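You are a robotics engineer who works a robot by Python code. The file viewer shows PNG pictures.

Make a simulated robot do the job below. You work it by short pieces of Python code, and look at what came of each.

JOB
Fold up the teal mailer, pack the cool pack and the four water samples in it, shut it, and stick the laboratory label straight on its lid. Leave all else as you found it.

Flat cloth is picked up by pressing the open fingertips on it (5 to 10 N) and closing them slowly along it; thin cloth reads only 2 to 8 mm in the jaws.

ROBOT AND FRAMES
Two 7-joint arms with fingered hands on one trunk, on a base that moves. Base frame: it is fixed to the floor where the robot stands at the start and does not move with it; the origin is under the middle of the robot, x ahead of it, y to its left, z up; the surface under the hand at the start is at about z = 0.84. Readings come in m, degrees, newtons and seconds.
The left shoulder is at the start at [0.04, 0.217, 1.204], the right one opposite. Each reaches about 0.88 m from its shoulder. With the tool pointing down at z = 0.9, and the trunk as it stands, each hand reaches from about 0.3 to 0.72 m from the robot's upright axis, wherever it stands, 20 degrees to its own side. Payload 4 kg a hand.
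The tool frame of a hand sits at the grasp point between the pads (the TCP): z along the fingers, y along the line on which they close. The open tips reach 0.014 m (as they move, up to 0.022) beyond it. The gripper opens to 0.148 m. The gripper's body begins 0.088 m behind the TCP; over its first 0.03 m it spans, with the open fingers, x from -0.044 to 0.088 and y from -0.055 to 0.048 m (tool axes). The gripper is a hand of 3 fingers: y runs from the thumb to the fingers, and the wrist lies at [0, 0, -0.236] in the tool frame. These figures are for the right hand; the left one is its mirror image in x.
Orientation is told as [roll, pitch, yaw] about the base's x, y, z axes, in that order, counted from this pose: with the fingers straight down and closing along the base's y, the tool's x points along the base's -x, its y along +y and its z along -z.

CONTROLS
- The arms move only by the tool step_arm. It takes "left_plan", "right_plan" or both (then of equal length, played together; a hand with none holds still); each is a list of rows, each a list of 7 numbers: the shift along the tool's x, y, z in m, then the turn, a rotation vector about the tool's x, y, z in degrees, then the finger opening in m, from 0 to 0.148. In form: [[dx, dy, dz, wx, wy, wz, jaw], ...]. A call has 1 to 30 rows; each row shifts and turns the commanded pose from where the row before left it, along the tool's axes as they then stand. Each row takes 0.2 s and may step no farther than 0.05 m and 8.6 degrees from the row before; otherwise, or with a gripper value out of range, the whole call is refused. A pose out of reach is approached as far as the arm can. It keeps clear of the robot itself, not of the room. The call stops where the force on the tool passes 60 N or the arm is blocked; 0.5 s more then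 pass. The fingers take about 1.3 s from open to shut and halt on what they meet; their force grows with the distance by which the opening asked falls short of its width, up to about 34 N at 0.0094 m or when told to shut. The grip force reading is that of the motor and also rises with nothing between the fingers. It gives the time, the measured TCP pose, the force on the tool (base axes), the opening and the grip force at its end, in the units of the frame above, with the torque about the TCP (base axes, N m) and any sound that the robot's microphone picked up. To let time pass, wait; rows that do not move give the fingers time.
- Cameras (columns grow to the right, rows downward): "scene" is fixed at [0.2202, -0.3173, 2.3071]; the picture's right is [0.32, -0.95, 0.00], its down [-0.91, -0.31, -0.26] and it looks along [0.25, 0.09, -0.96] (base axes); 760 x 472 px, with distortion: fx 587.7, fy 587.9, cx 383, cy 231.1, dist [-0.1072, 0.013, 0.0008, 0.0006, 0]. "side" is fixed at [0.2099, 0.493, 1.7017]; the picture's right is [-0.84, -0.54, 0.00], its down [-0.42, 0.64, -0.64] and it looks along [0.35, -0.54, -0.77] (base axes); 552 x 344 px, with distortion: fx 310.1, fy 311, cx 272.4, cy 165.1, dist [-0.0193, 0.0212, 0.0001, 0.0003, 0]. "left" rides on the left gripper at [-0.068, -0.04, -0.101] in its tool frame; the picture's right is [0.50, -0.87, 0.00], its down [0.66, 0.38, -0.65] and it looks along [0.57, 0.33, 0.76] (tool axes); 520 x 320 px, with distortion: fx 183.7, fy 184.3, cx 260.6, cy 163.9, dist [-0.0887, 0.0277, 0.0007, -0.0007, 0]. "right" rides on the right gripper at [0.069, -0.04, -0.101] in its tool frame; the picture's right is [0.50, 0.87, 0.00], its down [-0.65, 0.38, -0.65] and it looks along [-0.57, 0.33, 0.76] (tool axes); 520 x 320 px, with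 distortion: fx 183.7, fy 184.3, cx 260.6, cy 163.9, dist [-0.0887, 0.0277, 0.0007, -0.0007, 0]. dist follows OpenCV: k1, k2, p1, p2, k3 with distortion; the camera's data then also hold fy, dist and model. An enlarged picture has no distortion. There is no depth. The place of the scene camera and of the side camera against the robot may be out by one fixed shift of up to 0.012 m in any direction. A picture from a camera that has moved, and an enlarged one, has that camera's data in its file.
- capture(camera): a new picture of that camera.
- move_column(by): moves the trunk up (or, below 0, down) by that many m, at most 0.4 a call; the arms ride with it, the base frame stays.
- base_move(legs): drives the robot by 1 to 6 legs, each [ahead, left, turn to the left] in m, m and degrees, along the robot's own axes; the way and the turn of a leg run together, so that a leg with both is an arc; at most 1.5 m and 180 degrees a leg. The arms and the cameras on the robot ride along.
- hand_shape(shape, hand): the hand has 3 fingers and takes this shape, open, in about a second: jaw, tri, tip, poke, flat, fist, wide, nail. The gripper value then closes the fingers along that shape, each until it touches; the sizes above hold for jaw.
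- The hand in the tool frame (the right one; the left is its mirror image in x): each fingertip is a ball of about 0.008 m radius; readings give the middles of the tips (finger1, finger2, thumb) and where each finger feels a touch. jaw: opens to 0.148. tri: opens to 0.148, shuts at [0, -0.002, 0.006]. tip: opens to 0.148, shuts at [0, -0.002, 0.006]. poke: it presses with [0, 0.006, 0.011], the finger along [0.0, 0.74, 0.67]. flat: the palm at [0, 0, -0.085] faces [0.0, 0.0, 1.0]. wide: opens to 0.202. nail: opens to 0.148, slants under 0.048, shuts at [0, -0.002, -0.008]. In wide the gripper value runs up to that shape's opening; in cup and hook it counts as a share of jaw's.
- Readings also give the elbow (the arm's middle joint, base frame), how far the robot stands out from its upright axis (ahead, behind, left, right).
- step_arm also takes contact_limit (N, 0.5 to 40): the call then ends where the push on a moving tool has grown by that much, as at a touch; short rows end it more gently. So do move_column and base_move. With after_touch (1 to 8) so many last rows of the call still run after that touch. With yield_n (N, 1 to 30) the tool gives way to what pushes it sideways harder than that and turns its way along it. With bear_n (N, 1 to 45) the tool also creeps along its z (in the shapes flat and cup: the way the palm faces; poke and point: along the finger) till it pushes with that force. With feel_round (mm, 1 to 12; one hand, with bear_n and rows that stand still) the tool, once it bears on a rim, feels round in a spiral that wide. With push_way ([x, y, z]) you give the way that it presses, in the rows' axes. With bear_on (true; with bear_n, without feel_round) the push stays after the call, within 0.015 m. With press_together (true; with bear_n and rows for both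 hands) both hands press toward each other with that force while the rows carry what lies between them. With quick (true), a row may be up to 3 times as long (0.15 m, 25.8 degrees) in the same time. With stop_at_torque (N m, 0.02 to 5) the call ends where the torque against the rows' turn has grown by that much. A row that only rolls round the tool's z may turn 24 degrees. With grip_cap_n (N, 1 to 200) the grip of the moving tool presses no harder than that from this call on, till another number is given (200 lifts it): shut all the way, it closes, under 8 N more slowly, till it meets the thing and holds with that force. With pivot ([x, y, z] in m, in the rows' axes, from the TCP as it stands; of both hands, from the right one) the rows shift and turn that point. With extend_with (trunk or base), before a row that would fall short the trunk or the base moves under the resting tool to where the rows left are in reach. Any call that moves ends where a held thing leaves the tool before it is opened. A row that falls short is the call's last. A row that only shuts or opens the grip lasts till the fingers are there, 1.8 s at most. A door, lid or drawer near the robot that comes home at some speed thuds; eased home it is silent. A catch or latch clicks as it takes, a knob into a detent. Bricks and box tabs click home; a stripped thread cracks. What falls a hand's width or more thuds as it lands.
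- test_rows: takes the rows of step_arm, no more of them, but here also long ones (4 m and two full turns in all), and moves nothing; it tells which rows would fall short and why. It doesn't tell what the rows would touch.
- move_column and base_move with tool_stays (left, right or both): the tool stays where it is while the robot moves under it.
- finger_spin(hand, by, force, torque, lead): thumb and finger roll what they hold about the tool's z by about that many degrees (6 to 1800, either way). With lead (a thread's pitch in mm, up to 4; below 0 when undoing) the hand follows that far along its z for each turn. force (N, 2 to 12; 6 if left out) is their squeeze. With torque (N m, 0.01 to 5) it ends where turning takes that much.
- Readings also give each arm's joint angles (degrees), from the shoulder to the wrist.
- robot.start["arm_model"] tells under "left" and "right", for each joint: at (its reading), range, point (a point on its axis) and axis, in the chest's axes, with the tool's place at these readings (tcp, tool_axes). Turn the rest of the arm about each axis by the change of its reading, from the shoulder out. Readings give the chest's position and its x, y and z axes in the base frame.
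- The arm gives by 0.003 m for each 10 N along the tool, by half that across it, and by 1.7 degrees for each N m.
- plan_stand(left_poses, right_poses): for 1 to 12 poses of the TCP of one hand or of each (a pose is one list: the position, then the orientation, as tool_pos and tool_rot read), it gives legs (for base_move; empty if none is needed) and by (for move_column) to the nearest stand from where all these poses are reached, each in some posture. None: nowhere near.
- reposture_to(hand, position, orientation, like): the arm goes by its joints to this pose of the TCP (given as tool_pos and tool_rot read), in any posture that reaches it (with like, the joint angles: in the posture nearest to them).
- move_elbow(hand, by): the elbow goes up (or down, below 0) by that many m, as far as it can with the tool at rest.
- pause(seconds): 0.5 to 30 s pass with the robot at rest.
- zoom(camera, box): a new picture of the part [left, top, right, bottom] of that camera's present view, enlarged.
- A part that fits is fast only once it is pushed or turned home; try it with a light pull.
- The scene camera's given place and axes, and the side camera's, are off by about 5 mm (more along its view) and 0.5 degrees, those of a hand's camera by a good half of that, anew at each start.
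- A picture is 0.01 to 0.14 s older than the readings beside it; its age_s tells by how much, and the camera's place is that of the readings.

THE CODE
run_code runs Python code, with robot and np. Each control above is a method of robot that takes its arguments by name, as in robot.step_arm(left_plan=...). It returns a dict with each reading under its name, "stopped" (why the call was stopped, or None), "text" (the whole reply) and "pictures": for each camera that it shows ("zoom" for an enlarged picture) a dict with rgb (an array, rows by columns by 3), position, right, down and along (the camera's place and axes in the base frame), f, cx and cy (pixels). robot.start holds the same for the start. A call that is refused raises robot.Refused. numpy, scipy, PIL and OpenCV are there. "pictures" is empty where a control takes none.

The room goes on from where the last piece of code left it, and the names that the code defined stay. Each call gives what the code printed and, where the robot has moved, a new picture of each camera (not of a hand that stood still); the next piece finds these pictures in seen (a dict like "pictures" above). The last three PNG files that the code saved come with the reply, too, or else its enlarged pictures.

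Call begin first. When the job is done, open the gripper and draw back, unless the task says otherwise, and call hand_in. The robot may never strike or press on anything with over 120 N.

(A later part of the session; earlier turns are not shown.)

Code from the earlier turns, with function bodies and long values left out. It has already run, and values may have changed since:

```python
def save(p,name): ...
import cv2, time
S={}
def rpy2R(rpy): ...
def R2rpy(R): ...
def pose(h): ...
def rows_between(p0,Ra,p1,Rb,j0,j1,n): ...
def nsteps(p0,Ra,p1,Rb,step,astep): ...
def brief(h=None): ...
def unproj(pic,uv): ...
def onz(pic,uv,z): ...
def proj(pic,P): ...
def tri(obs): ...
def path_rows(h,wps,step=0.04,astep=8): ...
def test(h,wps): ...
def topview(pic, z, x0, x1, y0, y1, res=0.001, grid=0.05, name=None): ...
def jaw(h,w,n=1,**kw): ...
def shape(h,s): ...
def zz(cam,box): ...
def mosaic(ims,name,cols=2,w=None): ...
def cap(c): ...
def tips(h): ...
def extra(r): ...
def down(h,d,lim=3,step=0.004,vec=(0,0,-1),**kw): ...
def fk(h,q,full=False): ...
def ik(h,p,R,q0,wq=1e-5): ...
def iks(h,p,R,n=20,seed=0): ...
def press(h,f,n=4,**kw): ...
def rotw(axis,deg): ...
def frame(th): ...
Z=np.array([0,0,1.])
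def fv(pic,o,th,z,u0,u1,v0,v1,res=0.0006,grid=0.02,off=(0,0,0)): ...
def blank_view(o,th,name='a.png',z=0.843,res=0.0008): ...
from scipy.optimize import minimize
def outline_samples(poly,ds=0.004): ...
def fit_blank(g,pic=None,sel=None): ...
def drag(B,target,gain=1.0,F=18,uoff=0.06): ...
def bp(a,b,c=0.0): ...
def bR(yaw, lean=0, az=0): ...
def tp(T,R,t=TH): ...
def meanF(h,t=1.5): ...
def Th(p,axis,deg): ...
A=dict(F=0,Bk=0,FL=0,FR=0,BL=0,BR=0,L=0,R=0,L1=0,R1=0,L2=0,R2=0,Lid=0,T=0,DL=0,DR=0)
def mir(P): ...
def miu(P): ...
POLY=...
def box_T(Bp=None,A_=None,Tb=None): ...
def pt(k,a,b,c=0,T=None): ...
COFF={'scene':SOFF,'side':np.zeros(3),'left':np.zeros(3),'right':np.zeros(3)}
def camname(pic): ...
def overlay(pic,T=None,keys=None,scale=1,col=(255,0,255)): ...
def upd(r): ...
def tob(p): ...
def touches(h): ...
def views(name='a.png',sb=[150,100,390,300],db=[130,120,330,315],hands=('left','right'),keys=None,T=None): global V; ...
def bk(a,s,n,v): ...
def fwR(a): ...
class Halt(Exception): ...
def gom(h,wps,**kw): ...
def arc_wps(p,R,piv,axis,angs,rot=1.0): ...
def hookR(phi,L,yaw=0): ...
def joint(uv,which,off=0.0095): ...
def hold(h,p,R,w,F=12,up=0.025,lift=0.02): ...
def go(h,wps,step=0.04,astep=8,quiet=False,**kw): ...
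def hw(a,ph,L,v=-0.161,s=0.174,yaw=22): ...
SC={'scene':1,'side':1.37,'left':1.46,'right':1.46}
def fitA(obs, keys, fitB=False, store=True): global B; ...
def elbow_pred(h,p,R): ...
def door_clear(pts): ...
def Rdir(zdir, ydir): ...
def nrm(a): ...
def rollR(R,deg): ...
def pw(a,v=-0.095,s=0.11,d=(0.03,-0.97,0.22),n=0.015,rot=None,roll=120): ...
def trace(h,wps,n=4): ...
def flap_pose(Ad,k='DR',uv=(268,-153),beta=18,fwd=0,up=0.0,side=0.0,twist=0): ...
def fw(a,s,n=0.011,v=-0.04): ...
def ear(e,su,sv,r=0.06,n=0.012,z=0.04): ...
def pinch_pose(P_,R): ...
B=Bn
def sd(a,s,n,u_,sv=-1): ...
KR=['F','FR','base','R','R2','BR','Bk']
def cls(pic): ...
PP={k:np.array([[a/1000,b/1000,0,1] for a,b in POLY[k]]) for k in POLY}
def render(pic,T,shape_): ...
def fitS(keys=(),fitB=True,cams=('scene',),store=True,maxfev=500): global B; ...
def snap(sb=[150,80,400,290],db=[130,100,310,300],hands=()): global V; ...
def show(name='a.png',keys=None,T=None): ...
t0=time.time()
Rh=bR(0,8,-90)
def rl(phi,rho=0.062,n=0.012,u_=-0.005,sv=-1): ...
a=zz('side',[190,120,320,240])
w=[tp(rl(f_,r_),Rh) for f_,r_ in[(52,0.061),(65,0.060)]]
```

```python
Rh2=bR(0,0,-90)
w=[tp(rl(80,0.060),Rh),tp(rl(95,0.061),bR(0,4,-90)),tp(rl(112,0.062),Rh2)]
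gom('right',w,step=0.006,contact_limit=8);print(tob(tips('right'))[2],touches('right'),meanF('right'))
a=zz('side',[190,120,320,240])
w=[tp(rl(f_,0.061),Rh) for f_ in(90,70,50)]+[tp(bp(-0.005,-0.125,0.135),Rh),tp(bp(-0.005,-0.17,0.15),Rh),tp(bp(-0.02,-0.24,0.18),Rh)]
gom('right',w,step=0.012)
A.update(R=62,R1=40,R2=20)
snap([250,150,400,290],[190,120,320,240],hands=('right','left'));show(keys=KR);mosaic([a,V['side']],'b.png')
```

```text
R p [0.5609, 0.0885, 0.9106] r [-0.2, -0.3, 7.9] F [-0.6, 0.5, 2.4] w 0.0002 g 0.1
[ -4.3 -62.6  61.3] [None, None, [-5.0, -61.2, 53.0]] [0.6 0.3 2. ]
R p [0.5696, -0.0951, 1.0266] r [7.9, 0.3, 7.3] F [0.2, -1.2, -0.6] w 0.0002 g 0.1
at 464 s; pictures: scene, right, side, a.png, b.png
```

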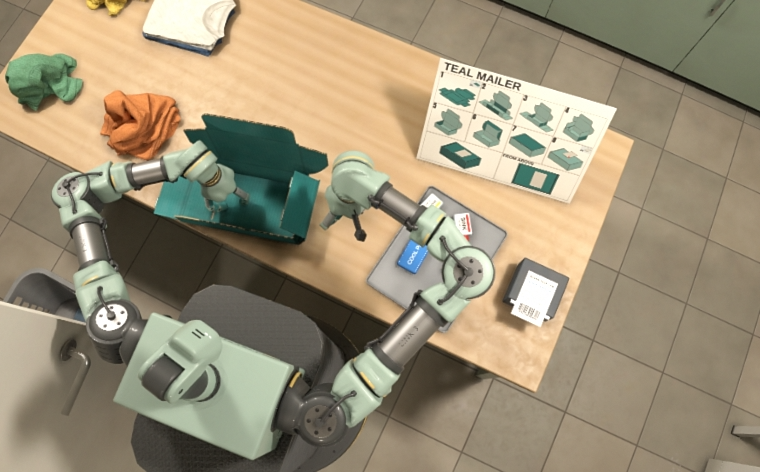

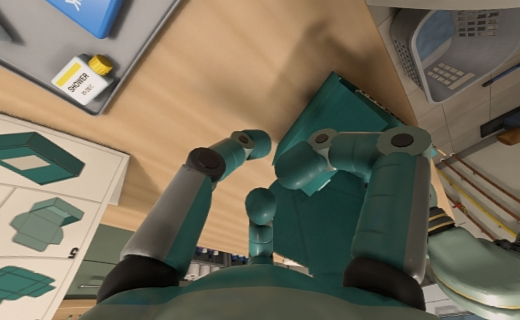

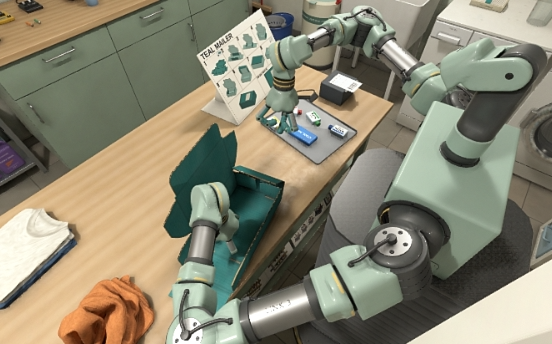

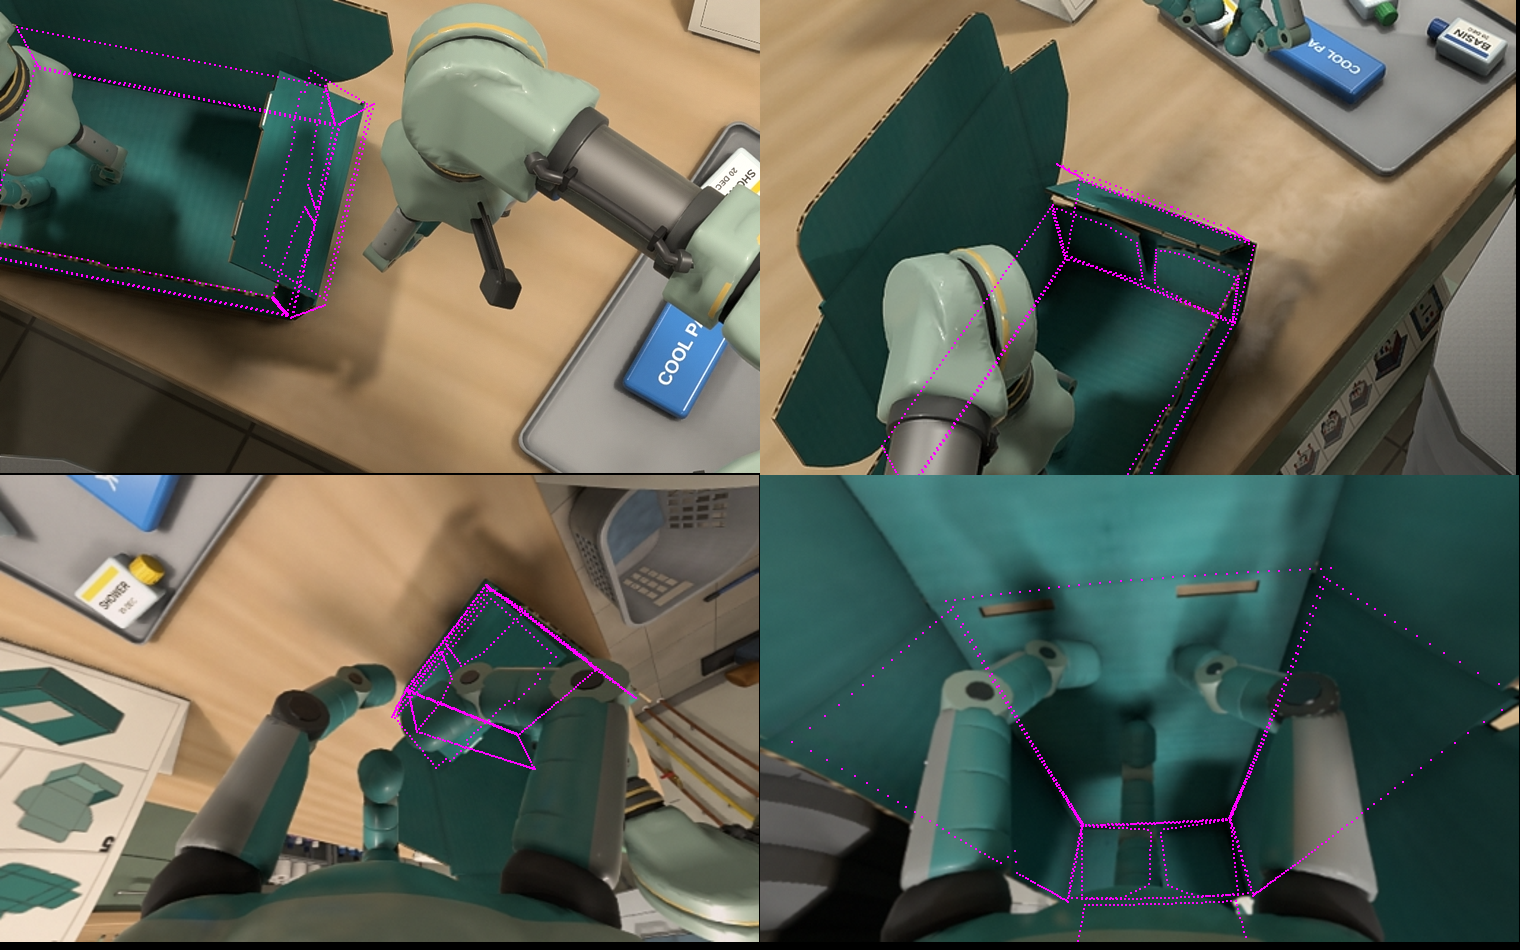

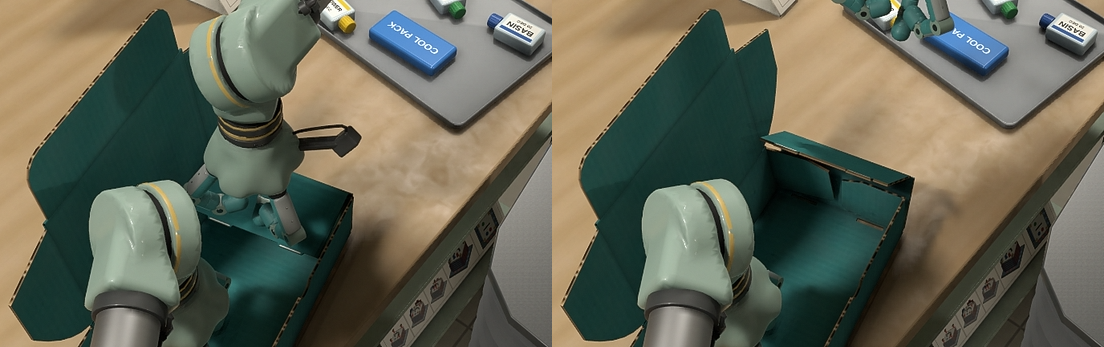

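```python
shape('right','jaw')
_W=[0,0.04,0.1,0.148]
def fing(w):
    it=lambda ys:np.interp(w,_W,ys)/1000
    return np.array([[max(w/2+0.008,0.007),0.006],[it([24,45.5,70,81]),it([-4.4,-10,-11.5,-12.5])],[it([39,57,69,69]),it([-35,-41.5,-45,-44])],[0.038,-0.093]])
def fpts(w,az,n=6):
    f=fing(w);Q=np.vstack([a+(b-a)*np.linspace(0,1,n)[:,None] for a,b in zip(f[:-1],f[1:])])
    return np.stack([Q[:,0]*np.cos(np.radians(az)),Q[:,0]*np.sin(np.radians(az)),Q[:,1]],1)
# tool azimuths: finger at +x side 30, at -x side 150, thumb 270
def straddle(T,L,sv=-1,w=None,vout=0.1275,gap=0.0):
    R=bR(60,L,90) if sv<0 else bR(0,L,-90)
    azw,azo=(150,30) if sv<0 else (270,30)
    def place(w): return T-R@fpts(w,azw)[0]
    if w is None:
        for w in np.arange(0.148,0.0,-0.0005):
            Q=tob(place(w)+fpts(w,azo)@R.T)/1000
            dz=np.maximum(Q[:,2]-0.073,0);d=np.hypot(np.maximum(sv*Q[:,1]-vout,0),dz)-0.009
            if d.min()<gap or (sv*Q[0,1]<vout+0.009): break
    return (place(w),R,float(w))
plan=[(97,0.061,-12),(110,0.060,-8),(122,0.060,-2),(134,0.059,4),(146,0.058,9),(158,0.057,14),(168,0.056,17),(180,0.055,18)]
for f_,r_,L_ in plan:
    p_,R_,w_=straddle(rl(f_,r_,u_=0),L_)
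    print(f_,tob(rl(f_,r_,u_=0)),round(w_,4),tob(p_+R_@fpts(w_,30)[0]),tob(p_+R_@np.array([0,0,-0.236])),tob(p_+R_@np.array([0,0,-0.088])))
w0=[straddle(bp(0,-0.15,0.165),-8,w=0.12),straddle(bp(0,-0.118,0.128),-10,w=0.12)]
test('right',w0+[straddle(rl(f_,r_,u_=0),L_) for f_,r_,L_ in plan])
```

```text
97 [ -0.  -59.   77.5] 0.0895 [ -45.7 -136.4   61. ] [   0.  -160.9  303.2] [   0.  -130.1  158.5]
110 [  0.  -60.5  63.8] 0.086 [ -44.2 -136.3   53.1] [   0.  -144.7  296.3] [   0.  -124.1  149.7]
122 [  0.  -63.8  51.4] 0.0805 [ -41.8 -136.1   48.9] [   0.  -120.4  291.6] [  -0.  -115.3  143.6]
134 [  0.  -70.2  40.6] 0.0725 [ -38.3 -136.4   45.3] [  0.  -97.5 285.1] [   0.  -107.8  137.5]
146 [ -0.  -78.6  31.6] 0.062 [ -33.8 -136.4   40.8] [ -0.  -79.3 276.7] [   0.  -102.4  130.6]
158 [ -0.  -88.5  24.6] 0.0495 [ -28.4 -136.2   36.5] [ -0.  -61.8 267.4] [ -0.  -97.6 123.8]
168 [ -0.  -97.6  20.7] 0.038 [ -23.4 -136.3   32.6] [ -0.  -52.7 260. ] [ -0.  -96.  118.5]
180 [   0. -109.   18.] 0.022 [ -16.5 -136.1   26.8] [  0.  -52.3 254. ] [  0.  -98.  113.3]
every row is in reach
right fingertips at the last pose, as now bent (base frame): [[0.51, -0.022, 0.88], [0.564, 0.1, 0.843], [0.646, -0.004, 0.878]]
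at 465 s; pictures: scene, right, side
```

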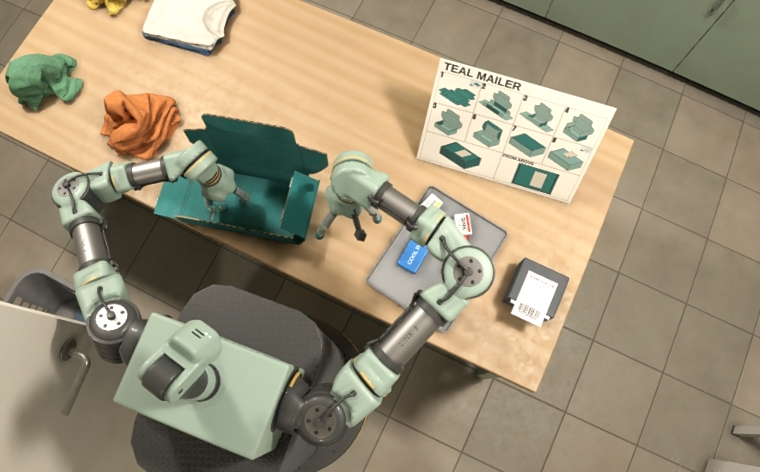

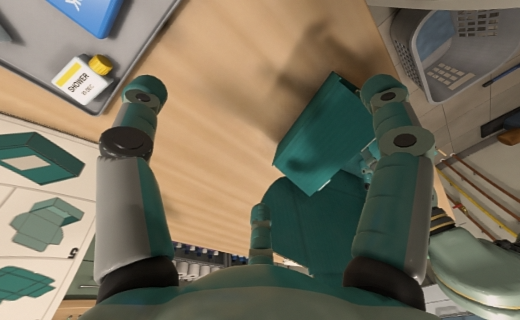

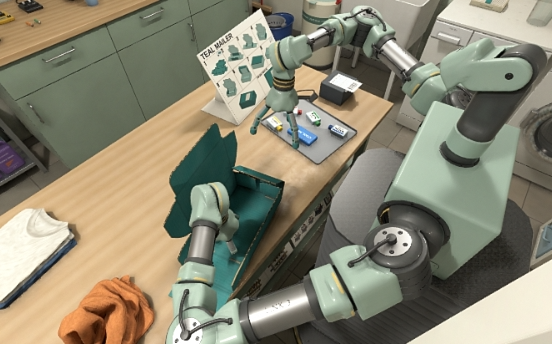

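```python
jaw('right',0.12,2)
gom('right',[straddle(bp(-0.01,-0.19,0.18),-8,w=0.12),w0[0]],step=0.03)
gom('right',[w0[1],straddle(bp(0,-0.087,0.102),-11,w=0.11),straddle(rl(90,0.061,u_=0),-12,w=0.10)],step=0.008,contact_limit=6)
print(tob(tips('right')),touches('right'))
a=cap('right')
ws=[straddle(rl(f_,r_,u_=0),L_) for f_,r_,L_ in plan]
gom('right',ws[:4],step=0.008,contact_limit=10)
print(tob(tips('right')),touches('right'),meanF('right'))
A.update(R=90,R1=80,R2=54)
snap([250,150,400,290],[190,120,320,240],hands=('right','left'));show(keys=KR);mosaic([a,V['side']],'b.png')
```

```text
R p [0.5863, -0.0671, 1.0032] r [4.2, -7.0, 67.0] F [-0.1, 0.0, -0.8] w 0.1192 g 0.2
R p [0.5718, 0.0353, 0.9234] r [5.8, -10.1, 66.9] F [-0.9, 0.2, -0.3] w 0.0994 g 0.1
[[ -52.2 -144.2   69.8]
 [   0.   -58.1   87. ]
 [  48.5 -143.2   68.7]] [None, [-3.1, -52.4, 78.1], None]
R p [0.5746, 0.0338, 0.8862] r [-2.1, 4.2, 67.3] F [0.4, -6.9, -4.1] w 0.055 g 13.1
[[ -10.5 -132.1   46.4]
 [   1.2  -75.8   33.4]
 [  24.4 -130.7   43.7]] [[-10.8, -126.9, 45.2], [0.4, -77.9, 25.1], [24.2, -126.0, 42.2]] [-0.2 -0.3  1. ]
at 479 s; pictures: scene, right, side, a.png, b.png
```

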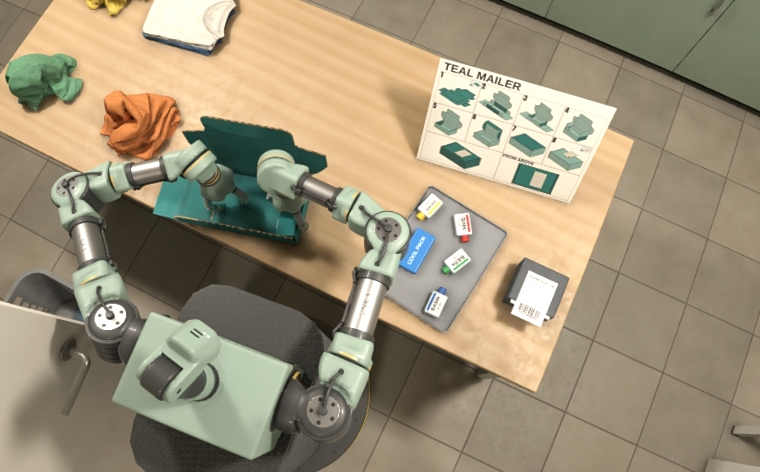

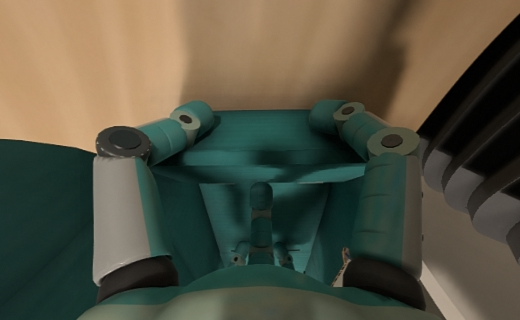

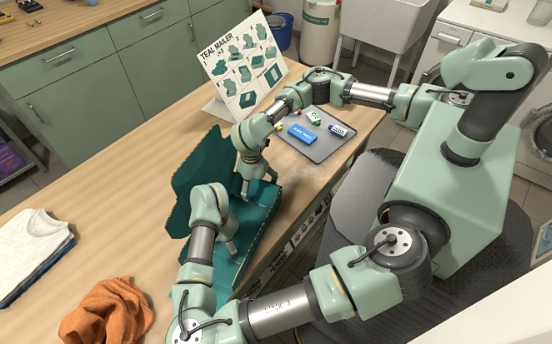

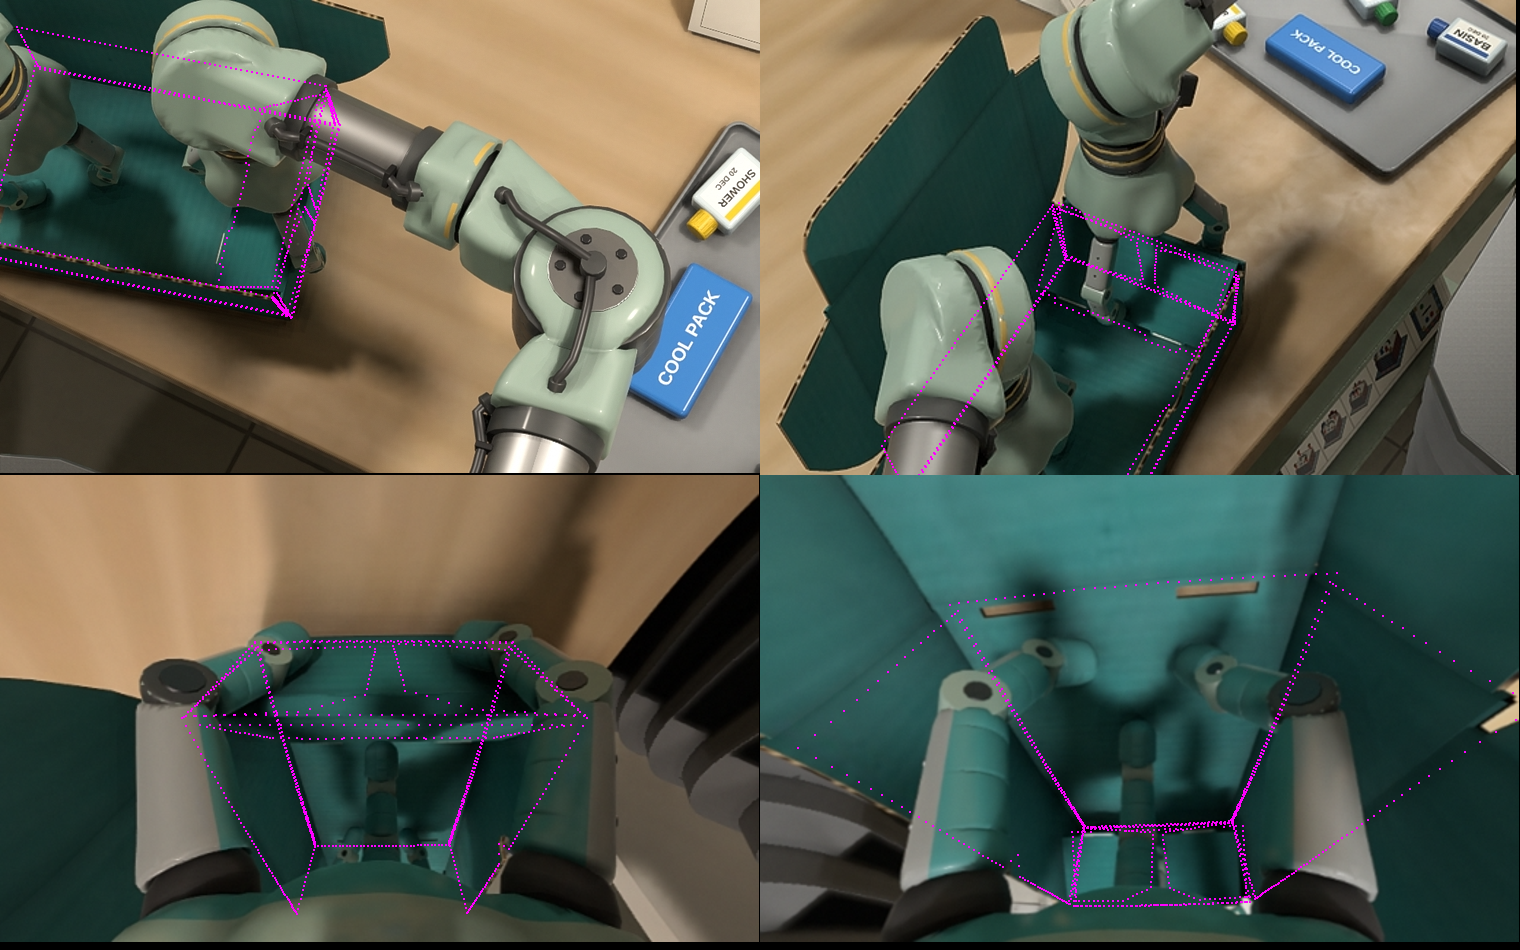

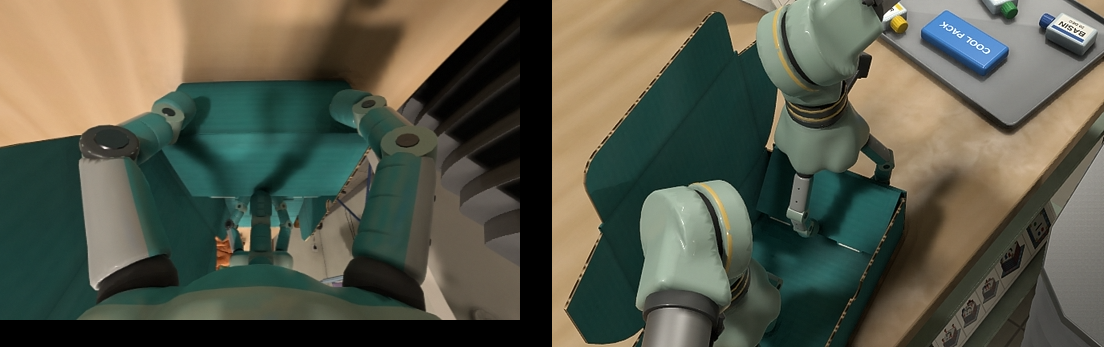

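```python
r=gom('right',ws[4:6],step=0.006,contact_limit=14);extra(r)
print(tob(tips('right')),touches('right'),meanF('right'))
a=zz('side',[205,150,295,220])
b=zz('left',[190,200,330,300])
mosaic([a,b],'a.png')
```

```text
R p [0.5723, 0.031, 0.8809] r [-7.2, 12.1, 66.9] F [0.1, 0.6, 0.0] w 0.0386 g 1.4
left_touch: [[-0.0276, 0.0102, 0.0153], -, [-0.0048, -0.0296, 0.0151]] | right_touch: [-, [-0.0199, 0.0113, 0.009], -] | right joints allow a turn about the tool's z of: [240.0, -160.0]
[[ -21.6 -133.6   35.5]
 [  -0.5  -94.1   25.7]
 [  20.9 -133.9   35.7]] [None, [-0.8, -100.7, 23.6], None] [0.3 1.1 0.7]
at 482 s; pictures: scene, right, side, a.png
```

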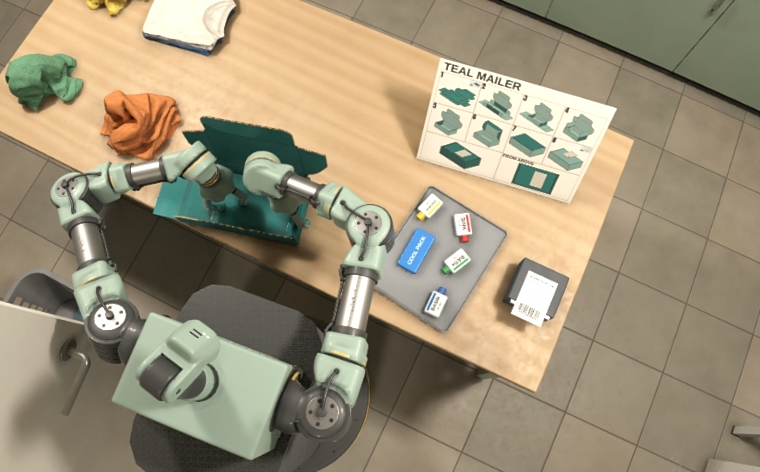

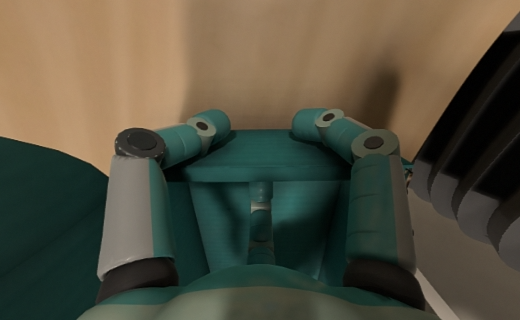

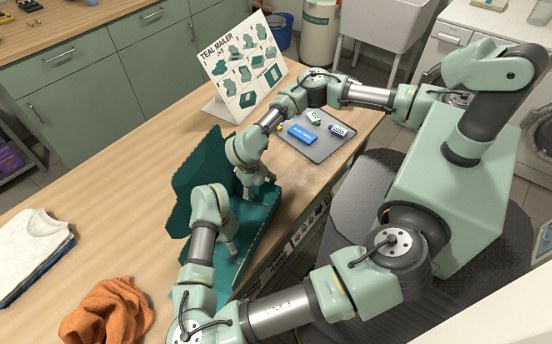

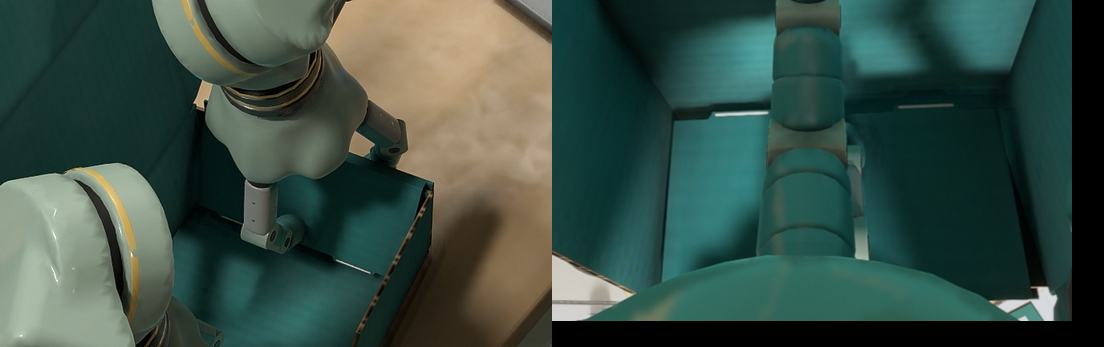

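```python
p1,R1,_=ws[6];p2,R2,_=ws[7]
r=gom('right',[(p1,R1,0.032),(p2,R2,0.018)],step=0.004,contact_limit=16);extra(r)
print(tob(tips('right')),touches('right'))
r=jaw('right',0.004,3,grip_cap_n=25);extra(r);brief('right')
print(tob(tips('right')),touches('right'))
a=zz('side',[205,150,295,220])
b=zz('left',[190,200,330,300])
mosaic([a,b],'a.png')
```

```text
R p [0.572, 0.0292, 0.8759] r [-9.4, 14.9, 66.4] F [-0.8, 5.4, 4.6] w 0.0361 g 4.8
left_touch: [[-0.0267, 0.0097, 0.0155], -, [-0.0053, -0.031, 0.0153]] | right_touch: [[0.0124, 0.0132, 0.0008], [-0.0205, 0.0096, 0.011], [-0.007, -0.0299, -0.0169]] | right joints allow a turn about the tool's z of: [240.0, -160.0]
[[ -17.9 -132.7   32.3]
 [  -1.4  -98.9   20.1]
 [  18.2 -134.9   31.5]] [[-19.0, -126.7, 33.2], [0.6, -104.2, 15.6], [27.8, -125.7, 51.9]]
left_touch: [[-0.0257, 0.0095, 0.0148], -, [-0.0049, -0.0298, 0.0148]] | right_touch: [[0.0126, 0.0129, -0.0001], [-0.0207, 0.0097, 0.0101], [-0.0074, -0.0303, -0.0165]] | right joints allow a turn about the tool's z of: [240.0, -160.0]
R p [0.572, 0.0292, 0.8759] r [-9.2, 15.0, 66.4] F [-1.0, 4.6, 4.9] w 0.0358 g 5.2
[[ -17.9 -132.6   32.4]
 [  -1.5  -98.9   20.1]
 [  18.2 -135.    31.4]] [[-18.9, -126.7, 34.3], [0.6, -103.7, 16.4], [28.4, -125.7, 51.4]]
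at 485 s; pictures: scene, right, side, a.png
```

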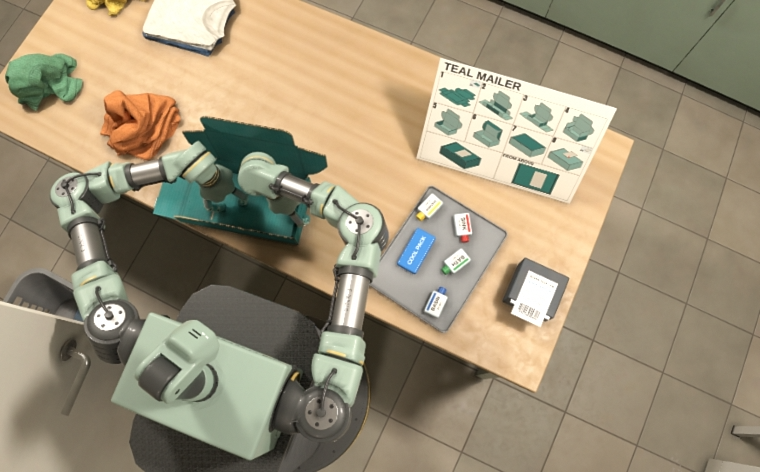

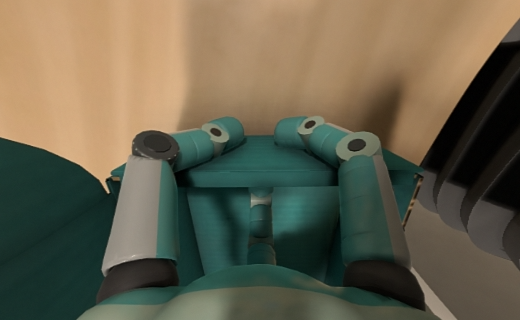

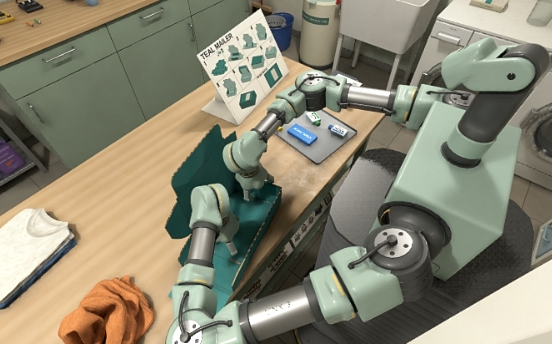

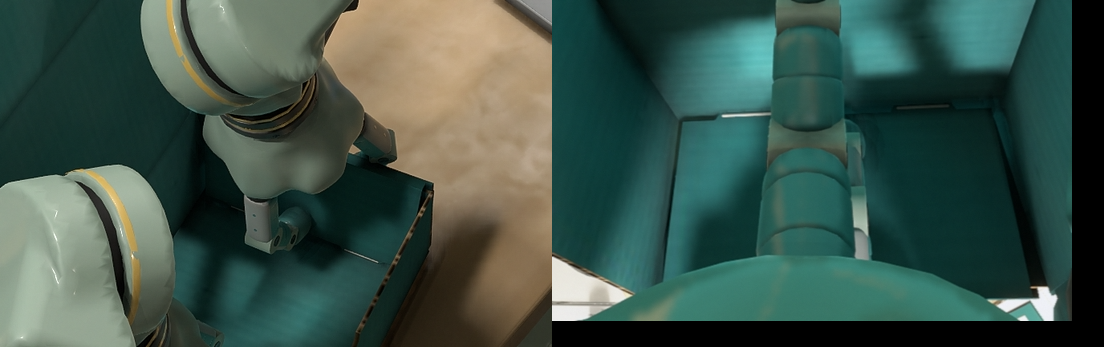

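```python
press('left',32,bear_on=True)
uu,vv=frame(B[2])
ims=[]
for i in range(3):
    p,R=pose('right')
    r=go('right',[(p-vv*0.004,None,0.0,3)],contact_limit=16,grip_cap_n=200);extra(r)
    print(tob(tips('right')).tolist(),touches('right'))
    ims.append(zz('side',[205,150,295,220]))
    if r['stopped'] or 'click' in r['text']: break
ims.append(zz('left',[190,200,330,300]))
mosaic(ims,'a.png')
```

```text
L p [0.5475, 0.2255, 0.859] r [2.2, 5.0, 123.2] F [-2.9, 1.0, 33.7] w 0.0419 g 0.1
left_touch: [[-0.0256, 0.0102, 0.0143], -, [-0.0049, -0.0296, 0.0136]] | right_touch: [[0.0107, 0.0124, 0.0018], [-0.0207, 0.01, 0.0095], [-0.0069, -0.03, -0.0171]] | left joints allow a turn about the tool's z of: [250.0, -130.0]
STOPPED: stopped in row 3 (right hand): the held thing left the tool; the commanded pose is now the measured one
R p [0.5729, 0.0287, 0.8767] r [-9.1, 14.6, 66.5] F [-0.8, 5.7, 0.8] w 0.0361 g 5.2
left_touch: [[-0.0265, 0.0092, 0.0157], -, [-0.0045, -0.0297, 0.0146]] | right_touch: [-, [-0.0196, 0.011, 0.0082], -] | right joints allow a turn about the tool's z of: [240.0, -160.0] | stopped in row 3 (right hand): the held thing left the tool; the commanded pose is now the measured one
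[[-16.3, -132.5, 33.2], [-0.2, -98.5, 21.0], [17.6, -134.2, 33.8]] [None, [-0.3, -104.0, 19.2], None]
at 488 s; pictures: scene, side, a.png
```

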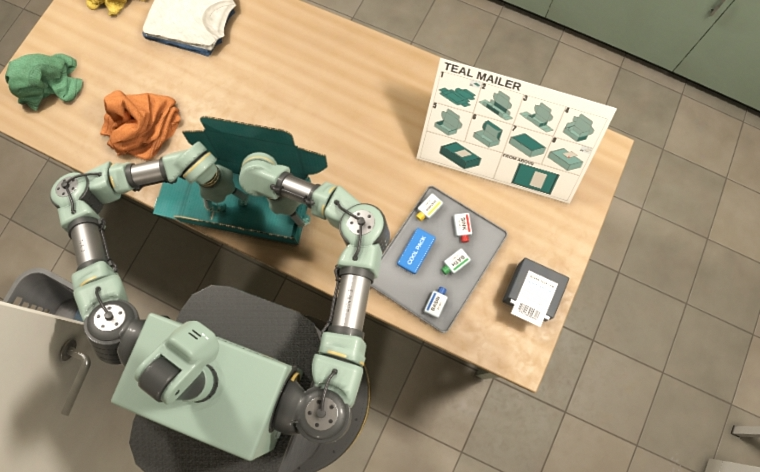

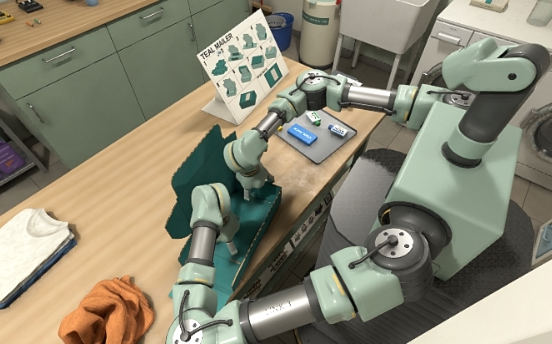

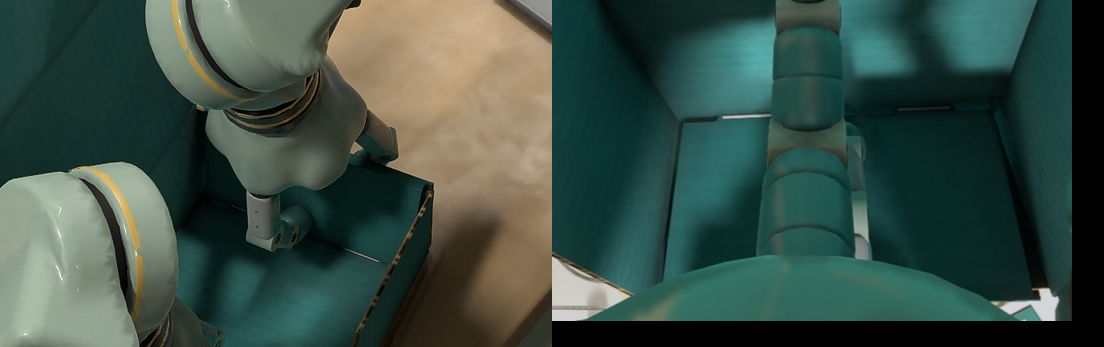

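```python
ims=[]
for i in range(4):
    p,R=pose('right')
    r=go('right',[(p-vv*0.004,None,None,2)],contact_limit=16);extra(r)
    print(tob(tips('right')).tolist(),touches('right'))
    ims.append(zz('side',[205,150,295,220]))
    if r['stopped'] or 'click' in r['text']: break
ims.append(zz('left',[190,200,330,300]))
mosaic(ims,'a.png')
```

```text
R p [0.5727, 0.0268, 0.8773] r [-9.0, 14.6, 66.5] F [-0.9, 7.1, 1.8] w 0.0361 g 4.9
left_touch: [[-0.0262, 0.0089, 0.0143], -, [-0.005, -0.0292, 0.0154]] | right_touch: [-, [-0.0207, 0.0113, 0.0086], -] | right joints allow a turn about the tool's z of: [240.0, -160.0]
[[-16.7, -134.3, 33.9], [-0.4, -98.5, 21.1], [17.1, -136.1, 34.4]] [None, [-0.5, -104.9, 19.2], None]
R p [0.573, 0.025, 0.8773] r [-9.0, 14.3, 66.5] F [-1.4, 9.5, 3.7] w 0.0367 g 4.9
left_touch: [[-0.0256, 0.0089, 0.0136], -, [-0.0052, -0.03, 0.0146]] | right_touch: [-, [-0.0232, 0.0119, 0.0075], -] | right joints allow a turn about the tool's z of: [240.0, -160.0]
[[-16.7, -136.1, 33.8], [-0.1, -98.0, 20.9], [17.2, -137.9, 34.4]] [None, [0.4, -104.0, 19.6], None]
R p [0.5727, 0.0199, 0.8779] r [-8.9, 14.2, 66.6] F [-0.4, 11.7, 4.3] w 0.0377 g 5.3
left_touch: [[-0.0262, 0.0099, 0.0149], -, [-0.0042, -0.0306, 0.0138]] | right_touch: [-, [-0.0259, 0.0136, 0.0085], -] | right joints allow a turn about the tool's z of: [240.0, -160.0]
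[[-17.6, -141.2, 34.4], [-0.4, -101.8, 19.5], [16.2, -142.9, 35.0]] [None, [-0.8, -106.2, 18.4], None]
R p [0.5729, 0.0166, 0.8797] r [-8.8, 13.9, 66.7] F [-1.1, 13.4, 4.9] w 0.0388 g 5.3
left_touch: [[-0.0256, 0.0086, 0.015], -, [-0.0049, -0.0311, 0.015]] | right_touch: [-, [-0.0282, 0.0151, 0.0088], -] | right joints allow a turn about the tool's z of: [240.0, -160.0]
[[-17.9, -144.5, 36.1], [-1.9, -101.7, 21.0], [16.0, -146.1, 36.7]] [None, [-1.2, -106.8, 19.2], None]
at 494 s; pictures: scene, right, side, a.png
```

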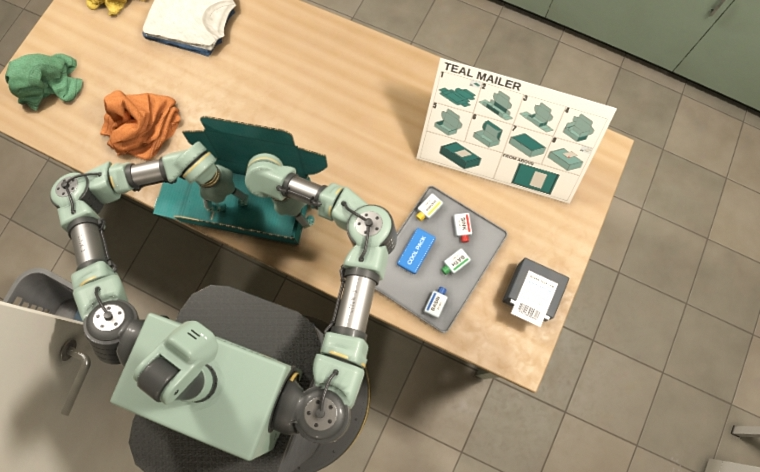

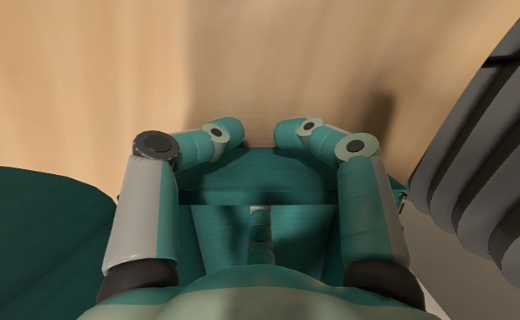

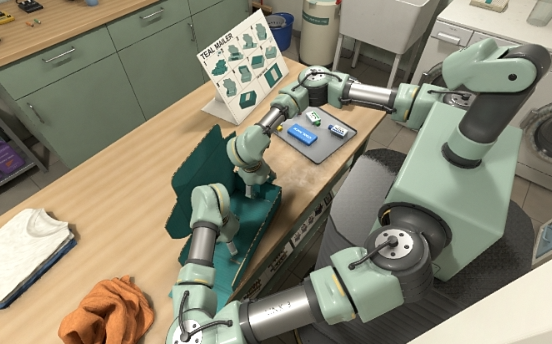

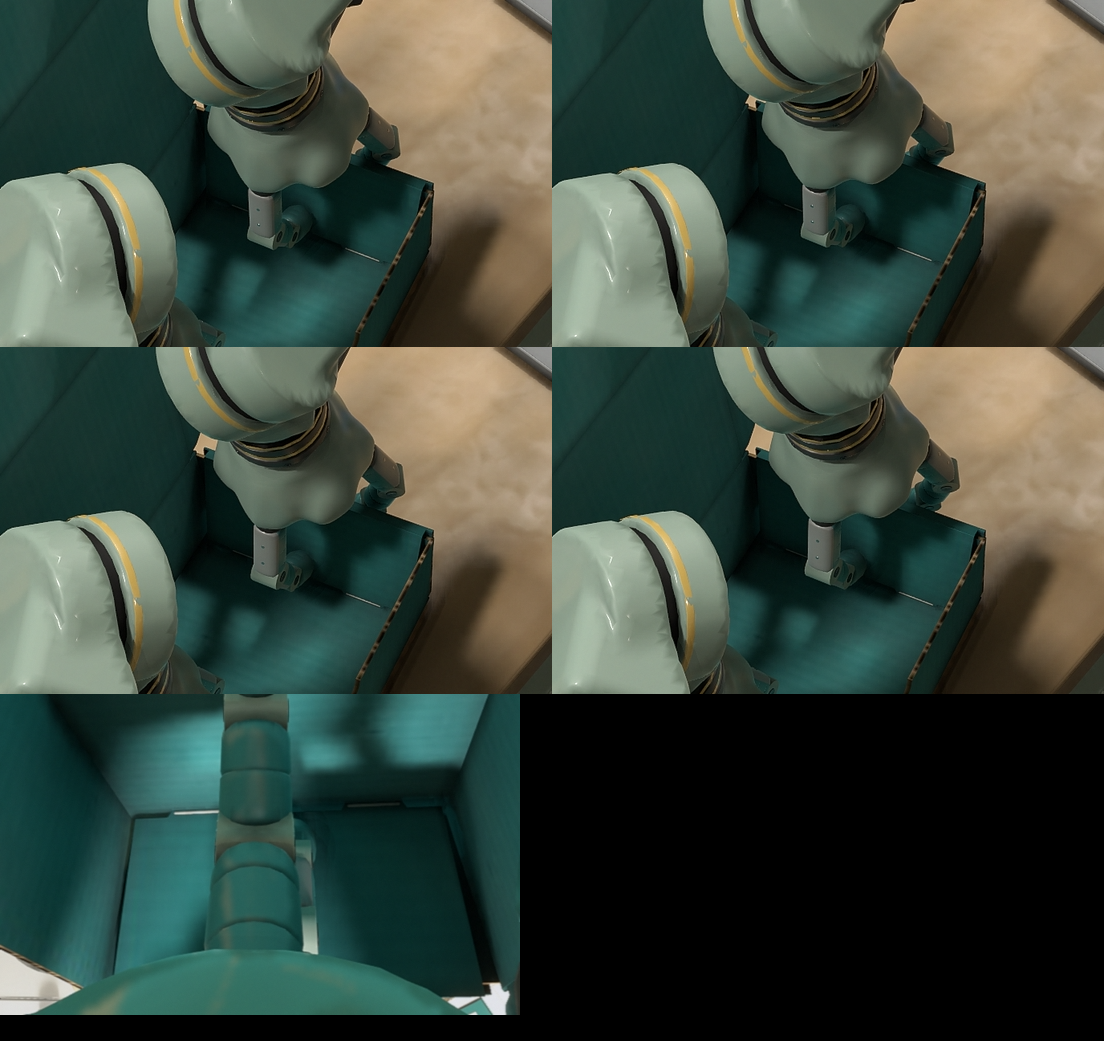

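```python
press('left',44,bear_on=True)
ims=[]
for i in range(4):
    p,R=pose('right')
    r=go('right',[(p-vv*0.0045-Z*0.001,None,None,2)],contact_limit=16);extra(r)
    print(tob(tips('right')).tolist(),touches('right'))
    ims.append(zz('side',[205,150,295,220]))
    if r['stopped'] or 'click' in r['text']: break
ims.append(zz('left',[190,200,330,300]))
mosaic(ims,'a.png')
```

```text
L p [0.5456, 0.226, 0.8577] r [1.9, 5.2, 123.1] F [-4.8, 0.3, 43.2] w 0.0422 g 0.0
left_touch: [[-0.0254, 0.0103, 0.0139], -, [-0.0052, -0.0302, 0.0133]] | right_touch: [-, [-0.0276, 0.0142, 0.0078], -] | left joints allow a turn about the tool's z of: [250.0, -130.0]
R p [0.5742, 0.0148, 0.8801] r [-8.7, 13.7, 66.7] F [-0.8, 15.5, 6.7] w 0.0393 g 5.0
left_touch: [[-0.0258, 0.01, 0.0136], -, [-0.0051, -0.0304, 0.015]] | right_touch: [-, [-0.0298, 0.0155, 0.0076], -] | right joints allow a turn about the tool's z of: [240.0, -160.0]
[[-16.8, -146.4, 36.4], [1.2, -101.8, 20.8], [17.1, -148.1, 37.1]] [None, [0.3, -106.9, 20.5], None]
R p [0.5741, 0.0107, 0.8806] r [-8.5, 13.4, 66.8] F [-2.1, 17.4, 9.0] w 0.041 g 4.6
left_touch: [[-0.0265, 0.0102, 0.0139], -, [-0.0053, -0.03, 0.0151]] | right_touch: [-, [-0.0318, 0.0166, 0.0081], -] | right joints allow a turn about the tool's z of: [240.0, -160.0]
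[[-17.4, -150.5, 36.9], [-0.4, -103.5, 21.0], [16.4, -152.1, 37.5]] [None, [-0.3, -108.7, 20.1], None]
R p [0.5751, 0.0081, 0.8803] r [-8.3, 13.2, 66.7] F [-2.5, 19.1, 12.1] w 0.042 g 5.1
left_touch: [[-0.0262, 0.0096, 0.0141], -, [-0.005, -0.0295, 0.0153]] | right_touch: [-, [-0.0336, 0.0181, 0.0079], -] | right joints allow a turn about the tool's z of: [240.0, -160.0]
[[-16.8, -153.2, 36.6], [0.4, -103.9, 19.9], [17.1, -154.9, 37.1]] [None, [0.0, -109.1, 19.5], None]
R p [0.5746, 0.0037, 0.8807] r [-8.2, 12.9, 66.9] F [-2.8, 21.0, 12.2] w 0.0416 g 9.5
left_touch: [[-0.0256, 0.0088, 0.0138], -, [-0.0045, -0.0301, 0.0146]] | right_touch: [-, [-0.036, 0.019, 0.0083], -] | right joints allow a turn about the tool's z of: [240.0, -160.0]
[[-16.0, -157.1, 37.5], [-0.4, -106.6, 20.5], [14.1, -158.2, 36.1]] [None, [-0.7, -111.0, 19.0], None]
at 501 s; pictures: scene, right, side, a.png
```

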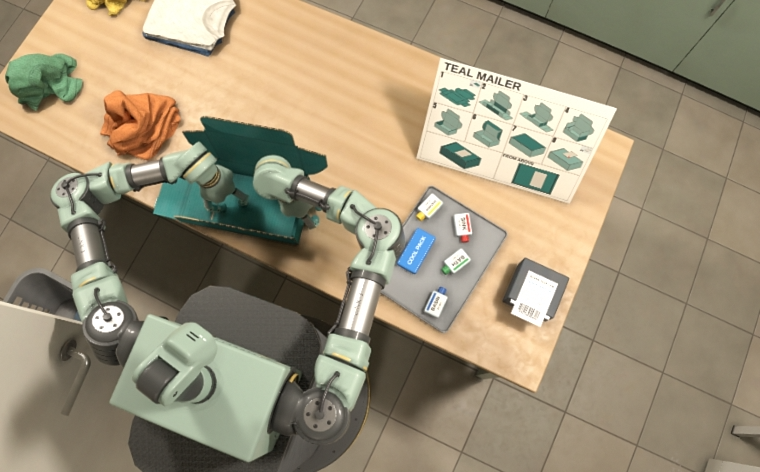

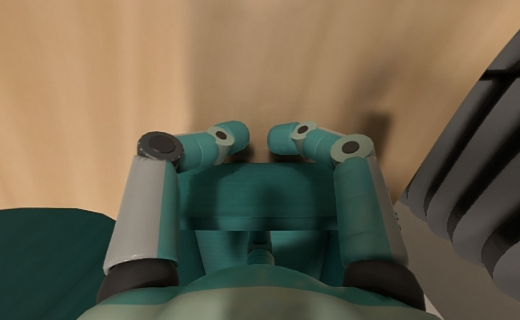

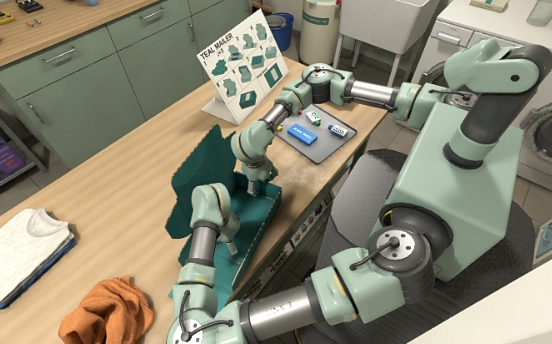

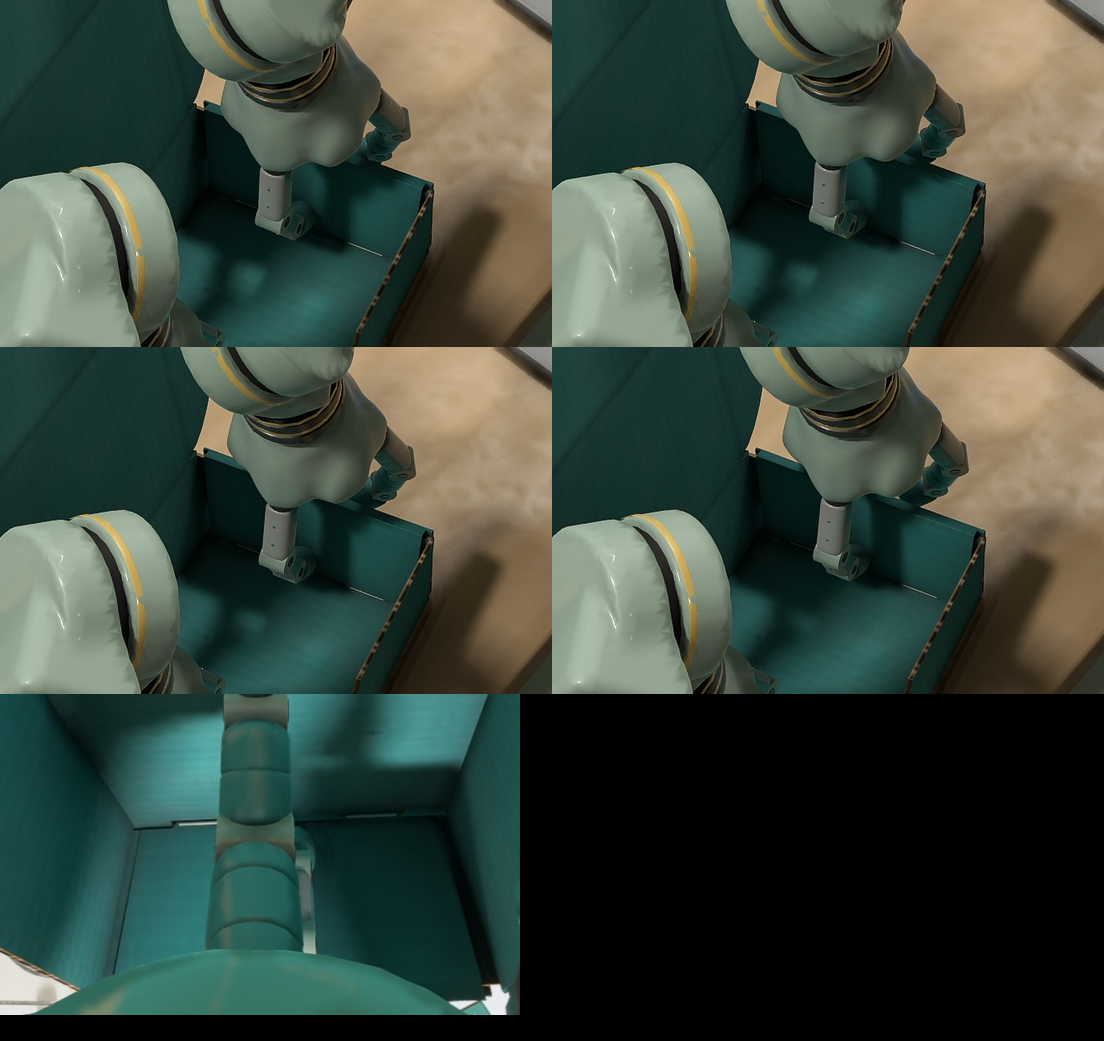

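```python
ims=[]
for i in range(3):
    p,R=pose('right')
    r=go('right',[(p-vv*0.004+Z*(0.003 if i<2 else 0),None,None,2)],contact_limit=16);extra(r)
    print(tob(tips('right')).tolist(),touches('right'),S['left_contact_force'])
    ims.append(zz('side',[205,150,295,220]))
    if r['stopped'] or 'click' in r['text']: break
ims.append(zz('left',[190,200,330,300]))
mosaic(ims,'a.png')
```

```text
R p [0.5733, 0.0008, 0.875] r [-8.3, 13.9, 66.9] F [-2.3, 28.8, -6.7] w 0.0287 g 34.1
left_touch: [[-0.0194, 0.0066, 0.0127], -, [-0.005, -0.0258, 0.014]] | right_touch: [-, [-0.0211, 0.0107, 0.0055], -] | right joints allow a turn about the tool's z of: [240.0, -160.0]
[[-5.2, -146.3, 36.3], [-2.4, -126.7, 19.8], [2.4, -153.5, 35.2]] [None, [-2.7, -129.6, 20.1], None] [-1.2, -15.1, 45.9]
R p [0.5747, -0.0033, 0.8776] r [-8.3, 13.8, 66.8] F [-3.9, 28.5, -7.7] w 0.028 g 34.0
left_touch: [[-0.0237, 0.0082, 0.0128], -, [-0.0049, -0.0279, 0.014]] | right_touch: [-, [-0.0208, 0.0101, 0.0062], -] | right joints allow a turn about the tool's z of: [240.0, -160.0]
[[-4.8, -150.0, 39.6], [-1.4, -131.0, 22.4], [2.2, -157.6, 37.6]] [None, [-1.4, -134.5, 22.3], None] [0.0, -13.6, 45.6]
R p [0.5738, -0.0055, 0.8784] r [-8.2, 13.9, 67.0] F [-2.5, 30.5, -6.5] w 0.0277 g 33.6
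left_touch: [[-0.0241, 0.0069, 0.0127], -, [-0.0046, -0.0282, 0.0139]] | right_touch: [-, [-0.0209, 0.0104, 0.0065], -] | right joints allow a turn about the tool's z of: [240.0, -160.0]
[[-7.0, -151.4, 40.0], [-2.7, -133.0, 23.2], [1.0, -159.7, 38.3]] [None, [-2.9, -136.5, 22.7], None] [2.3, -13.7, 44.8]
at 507 s; pictures: scene, right, left, side, a.png
```

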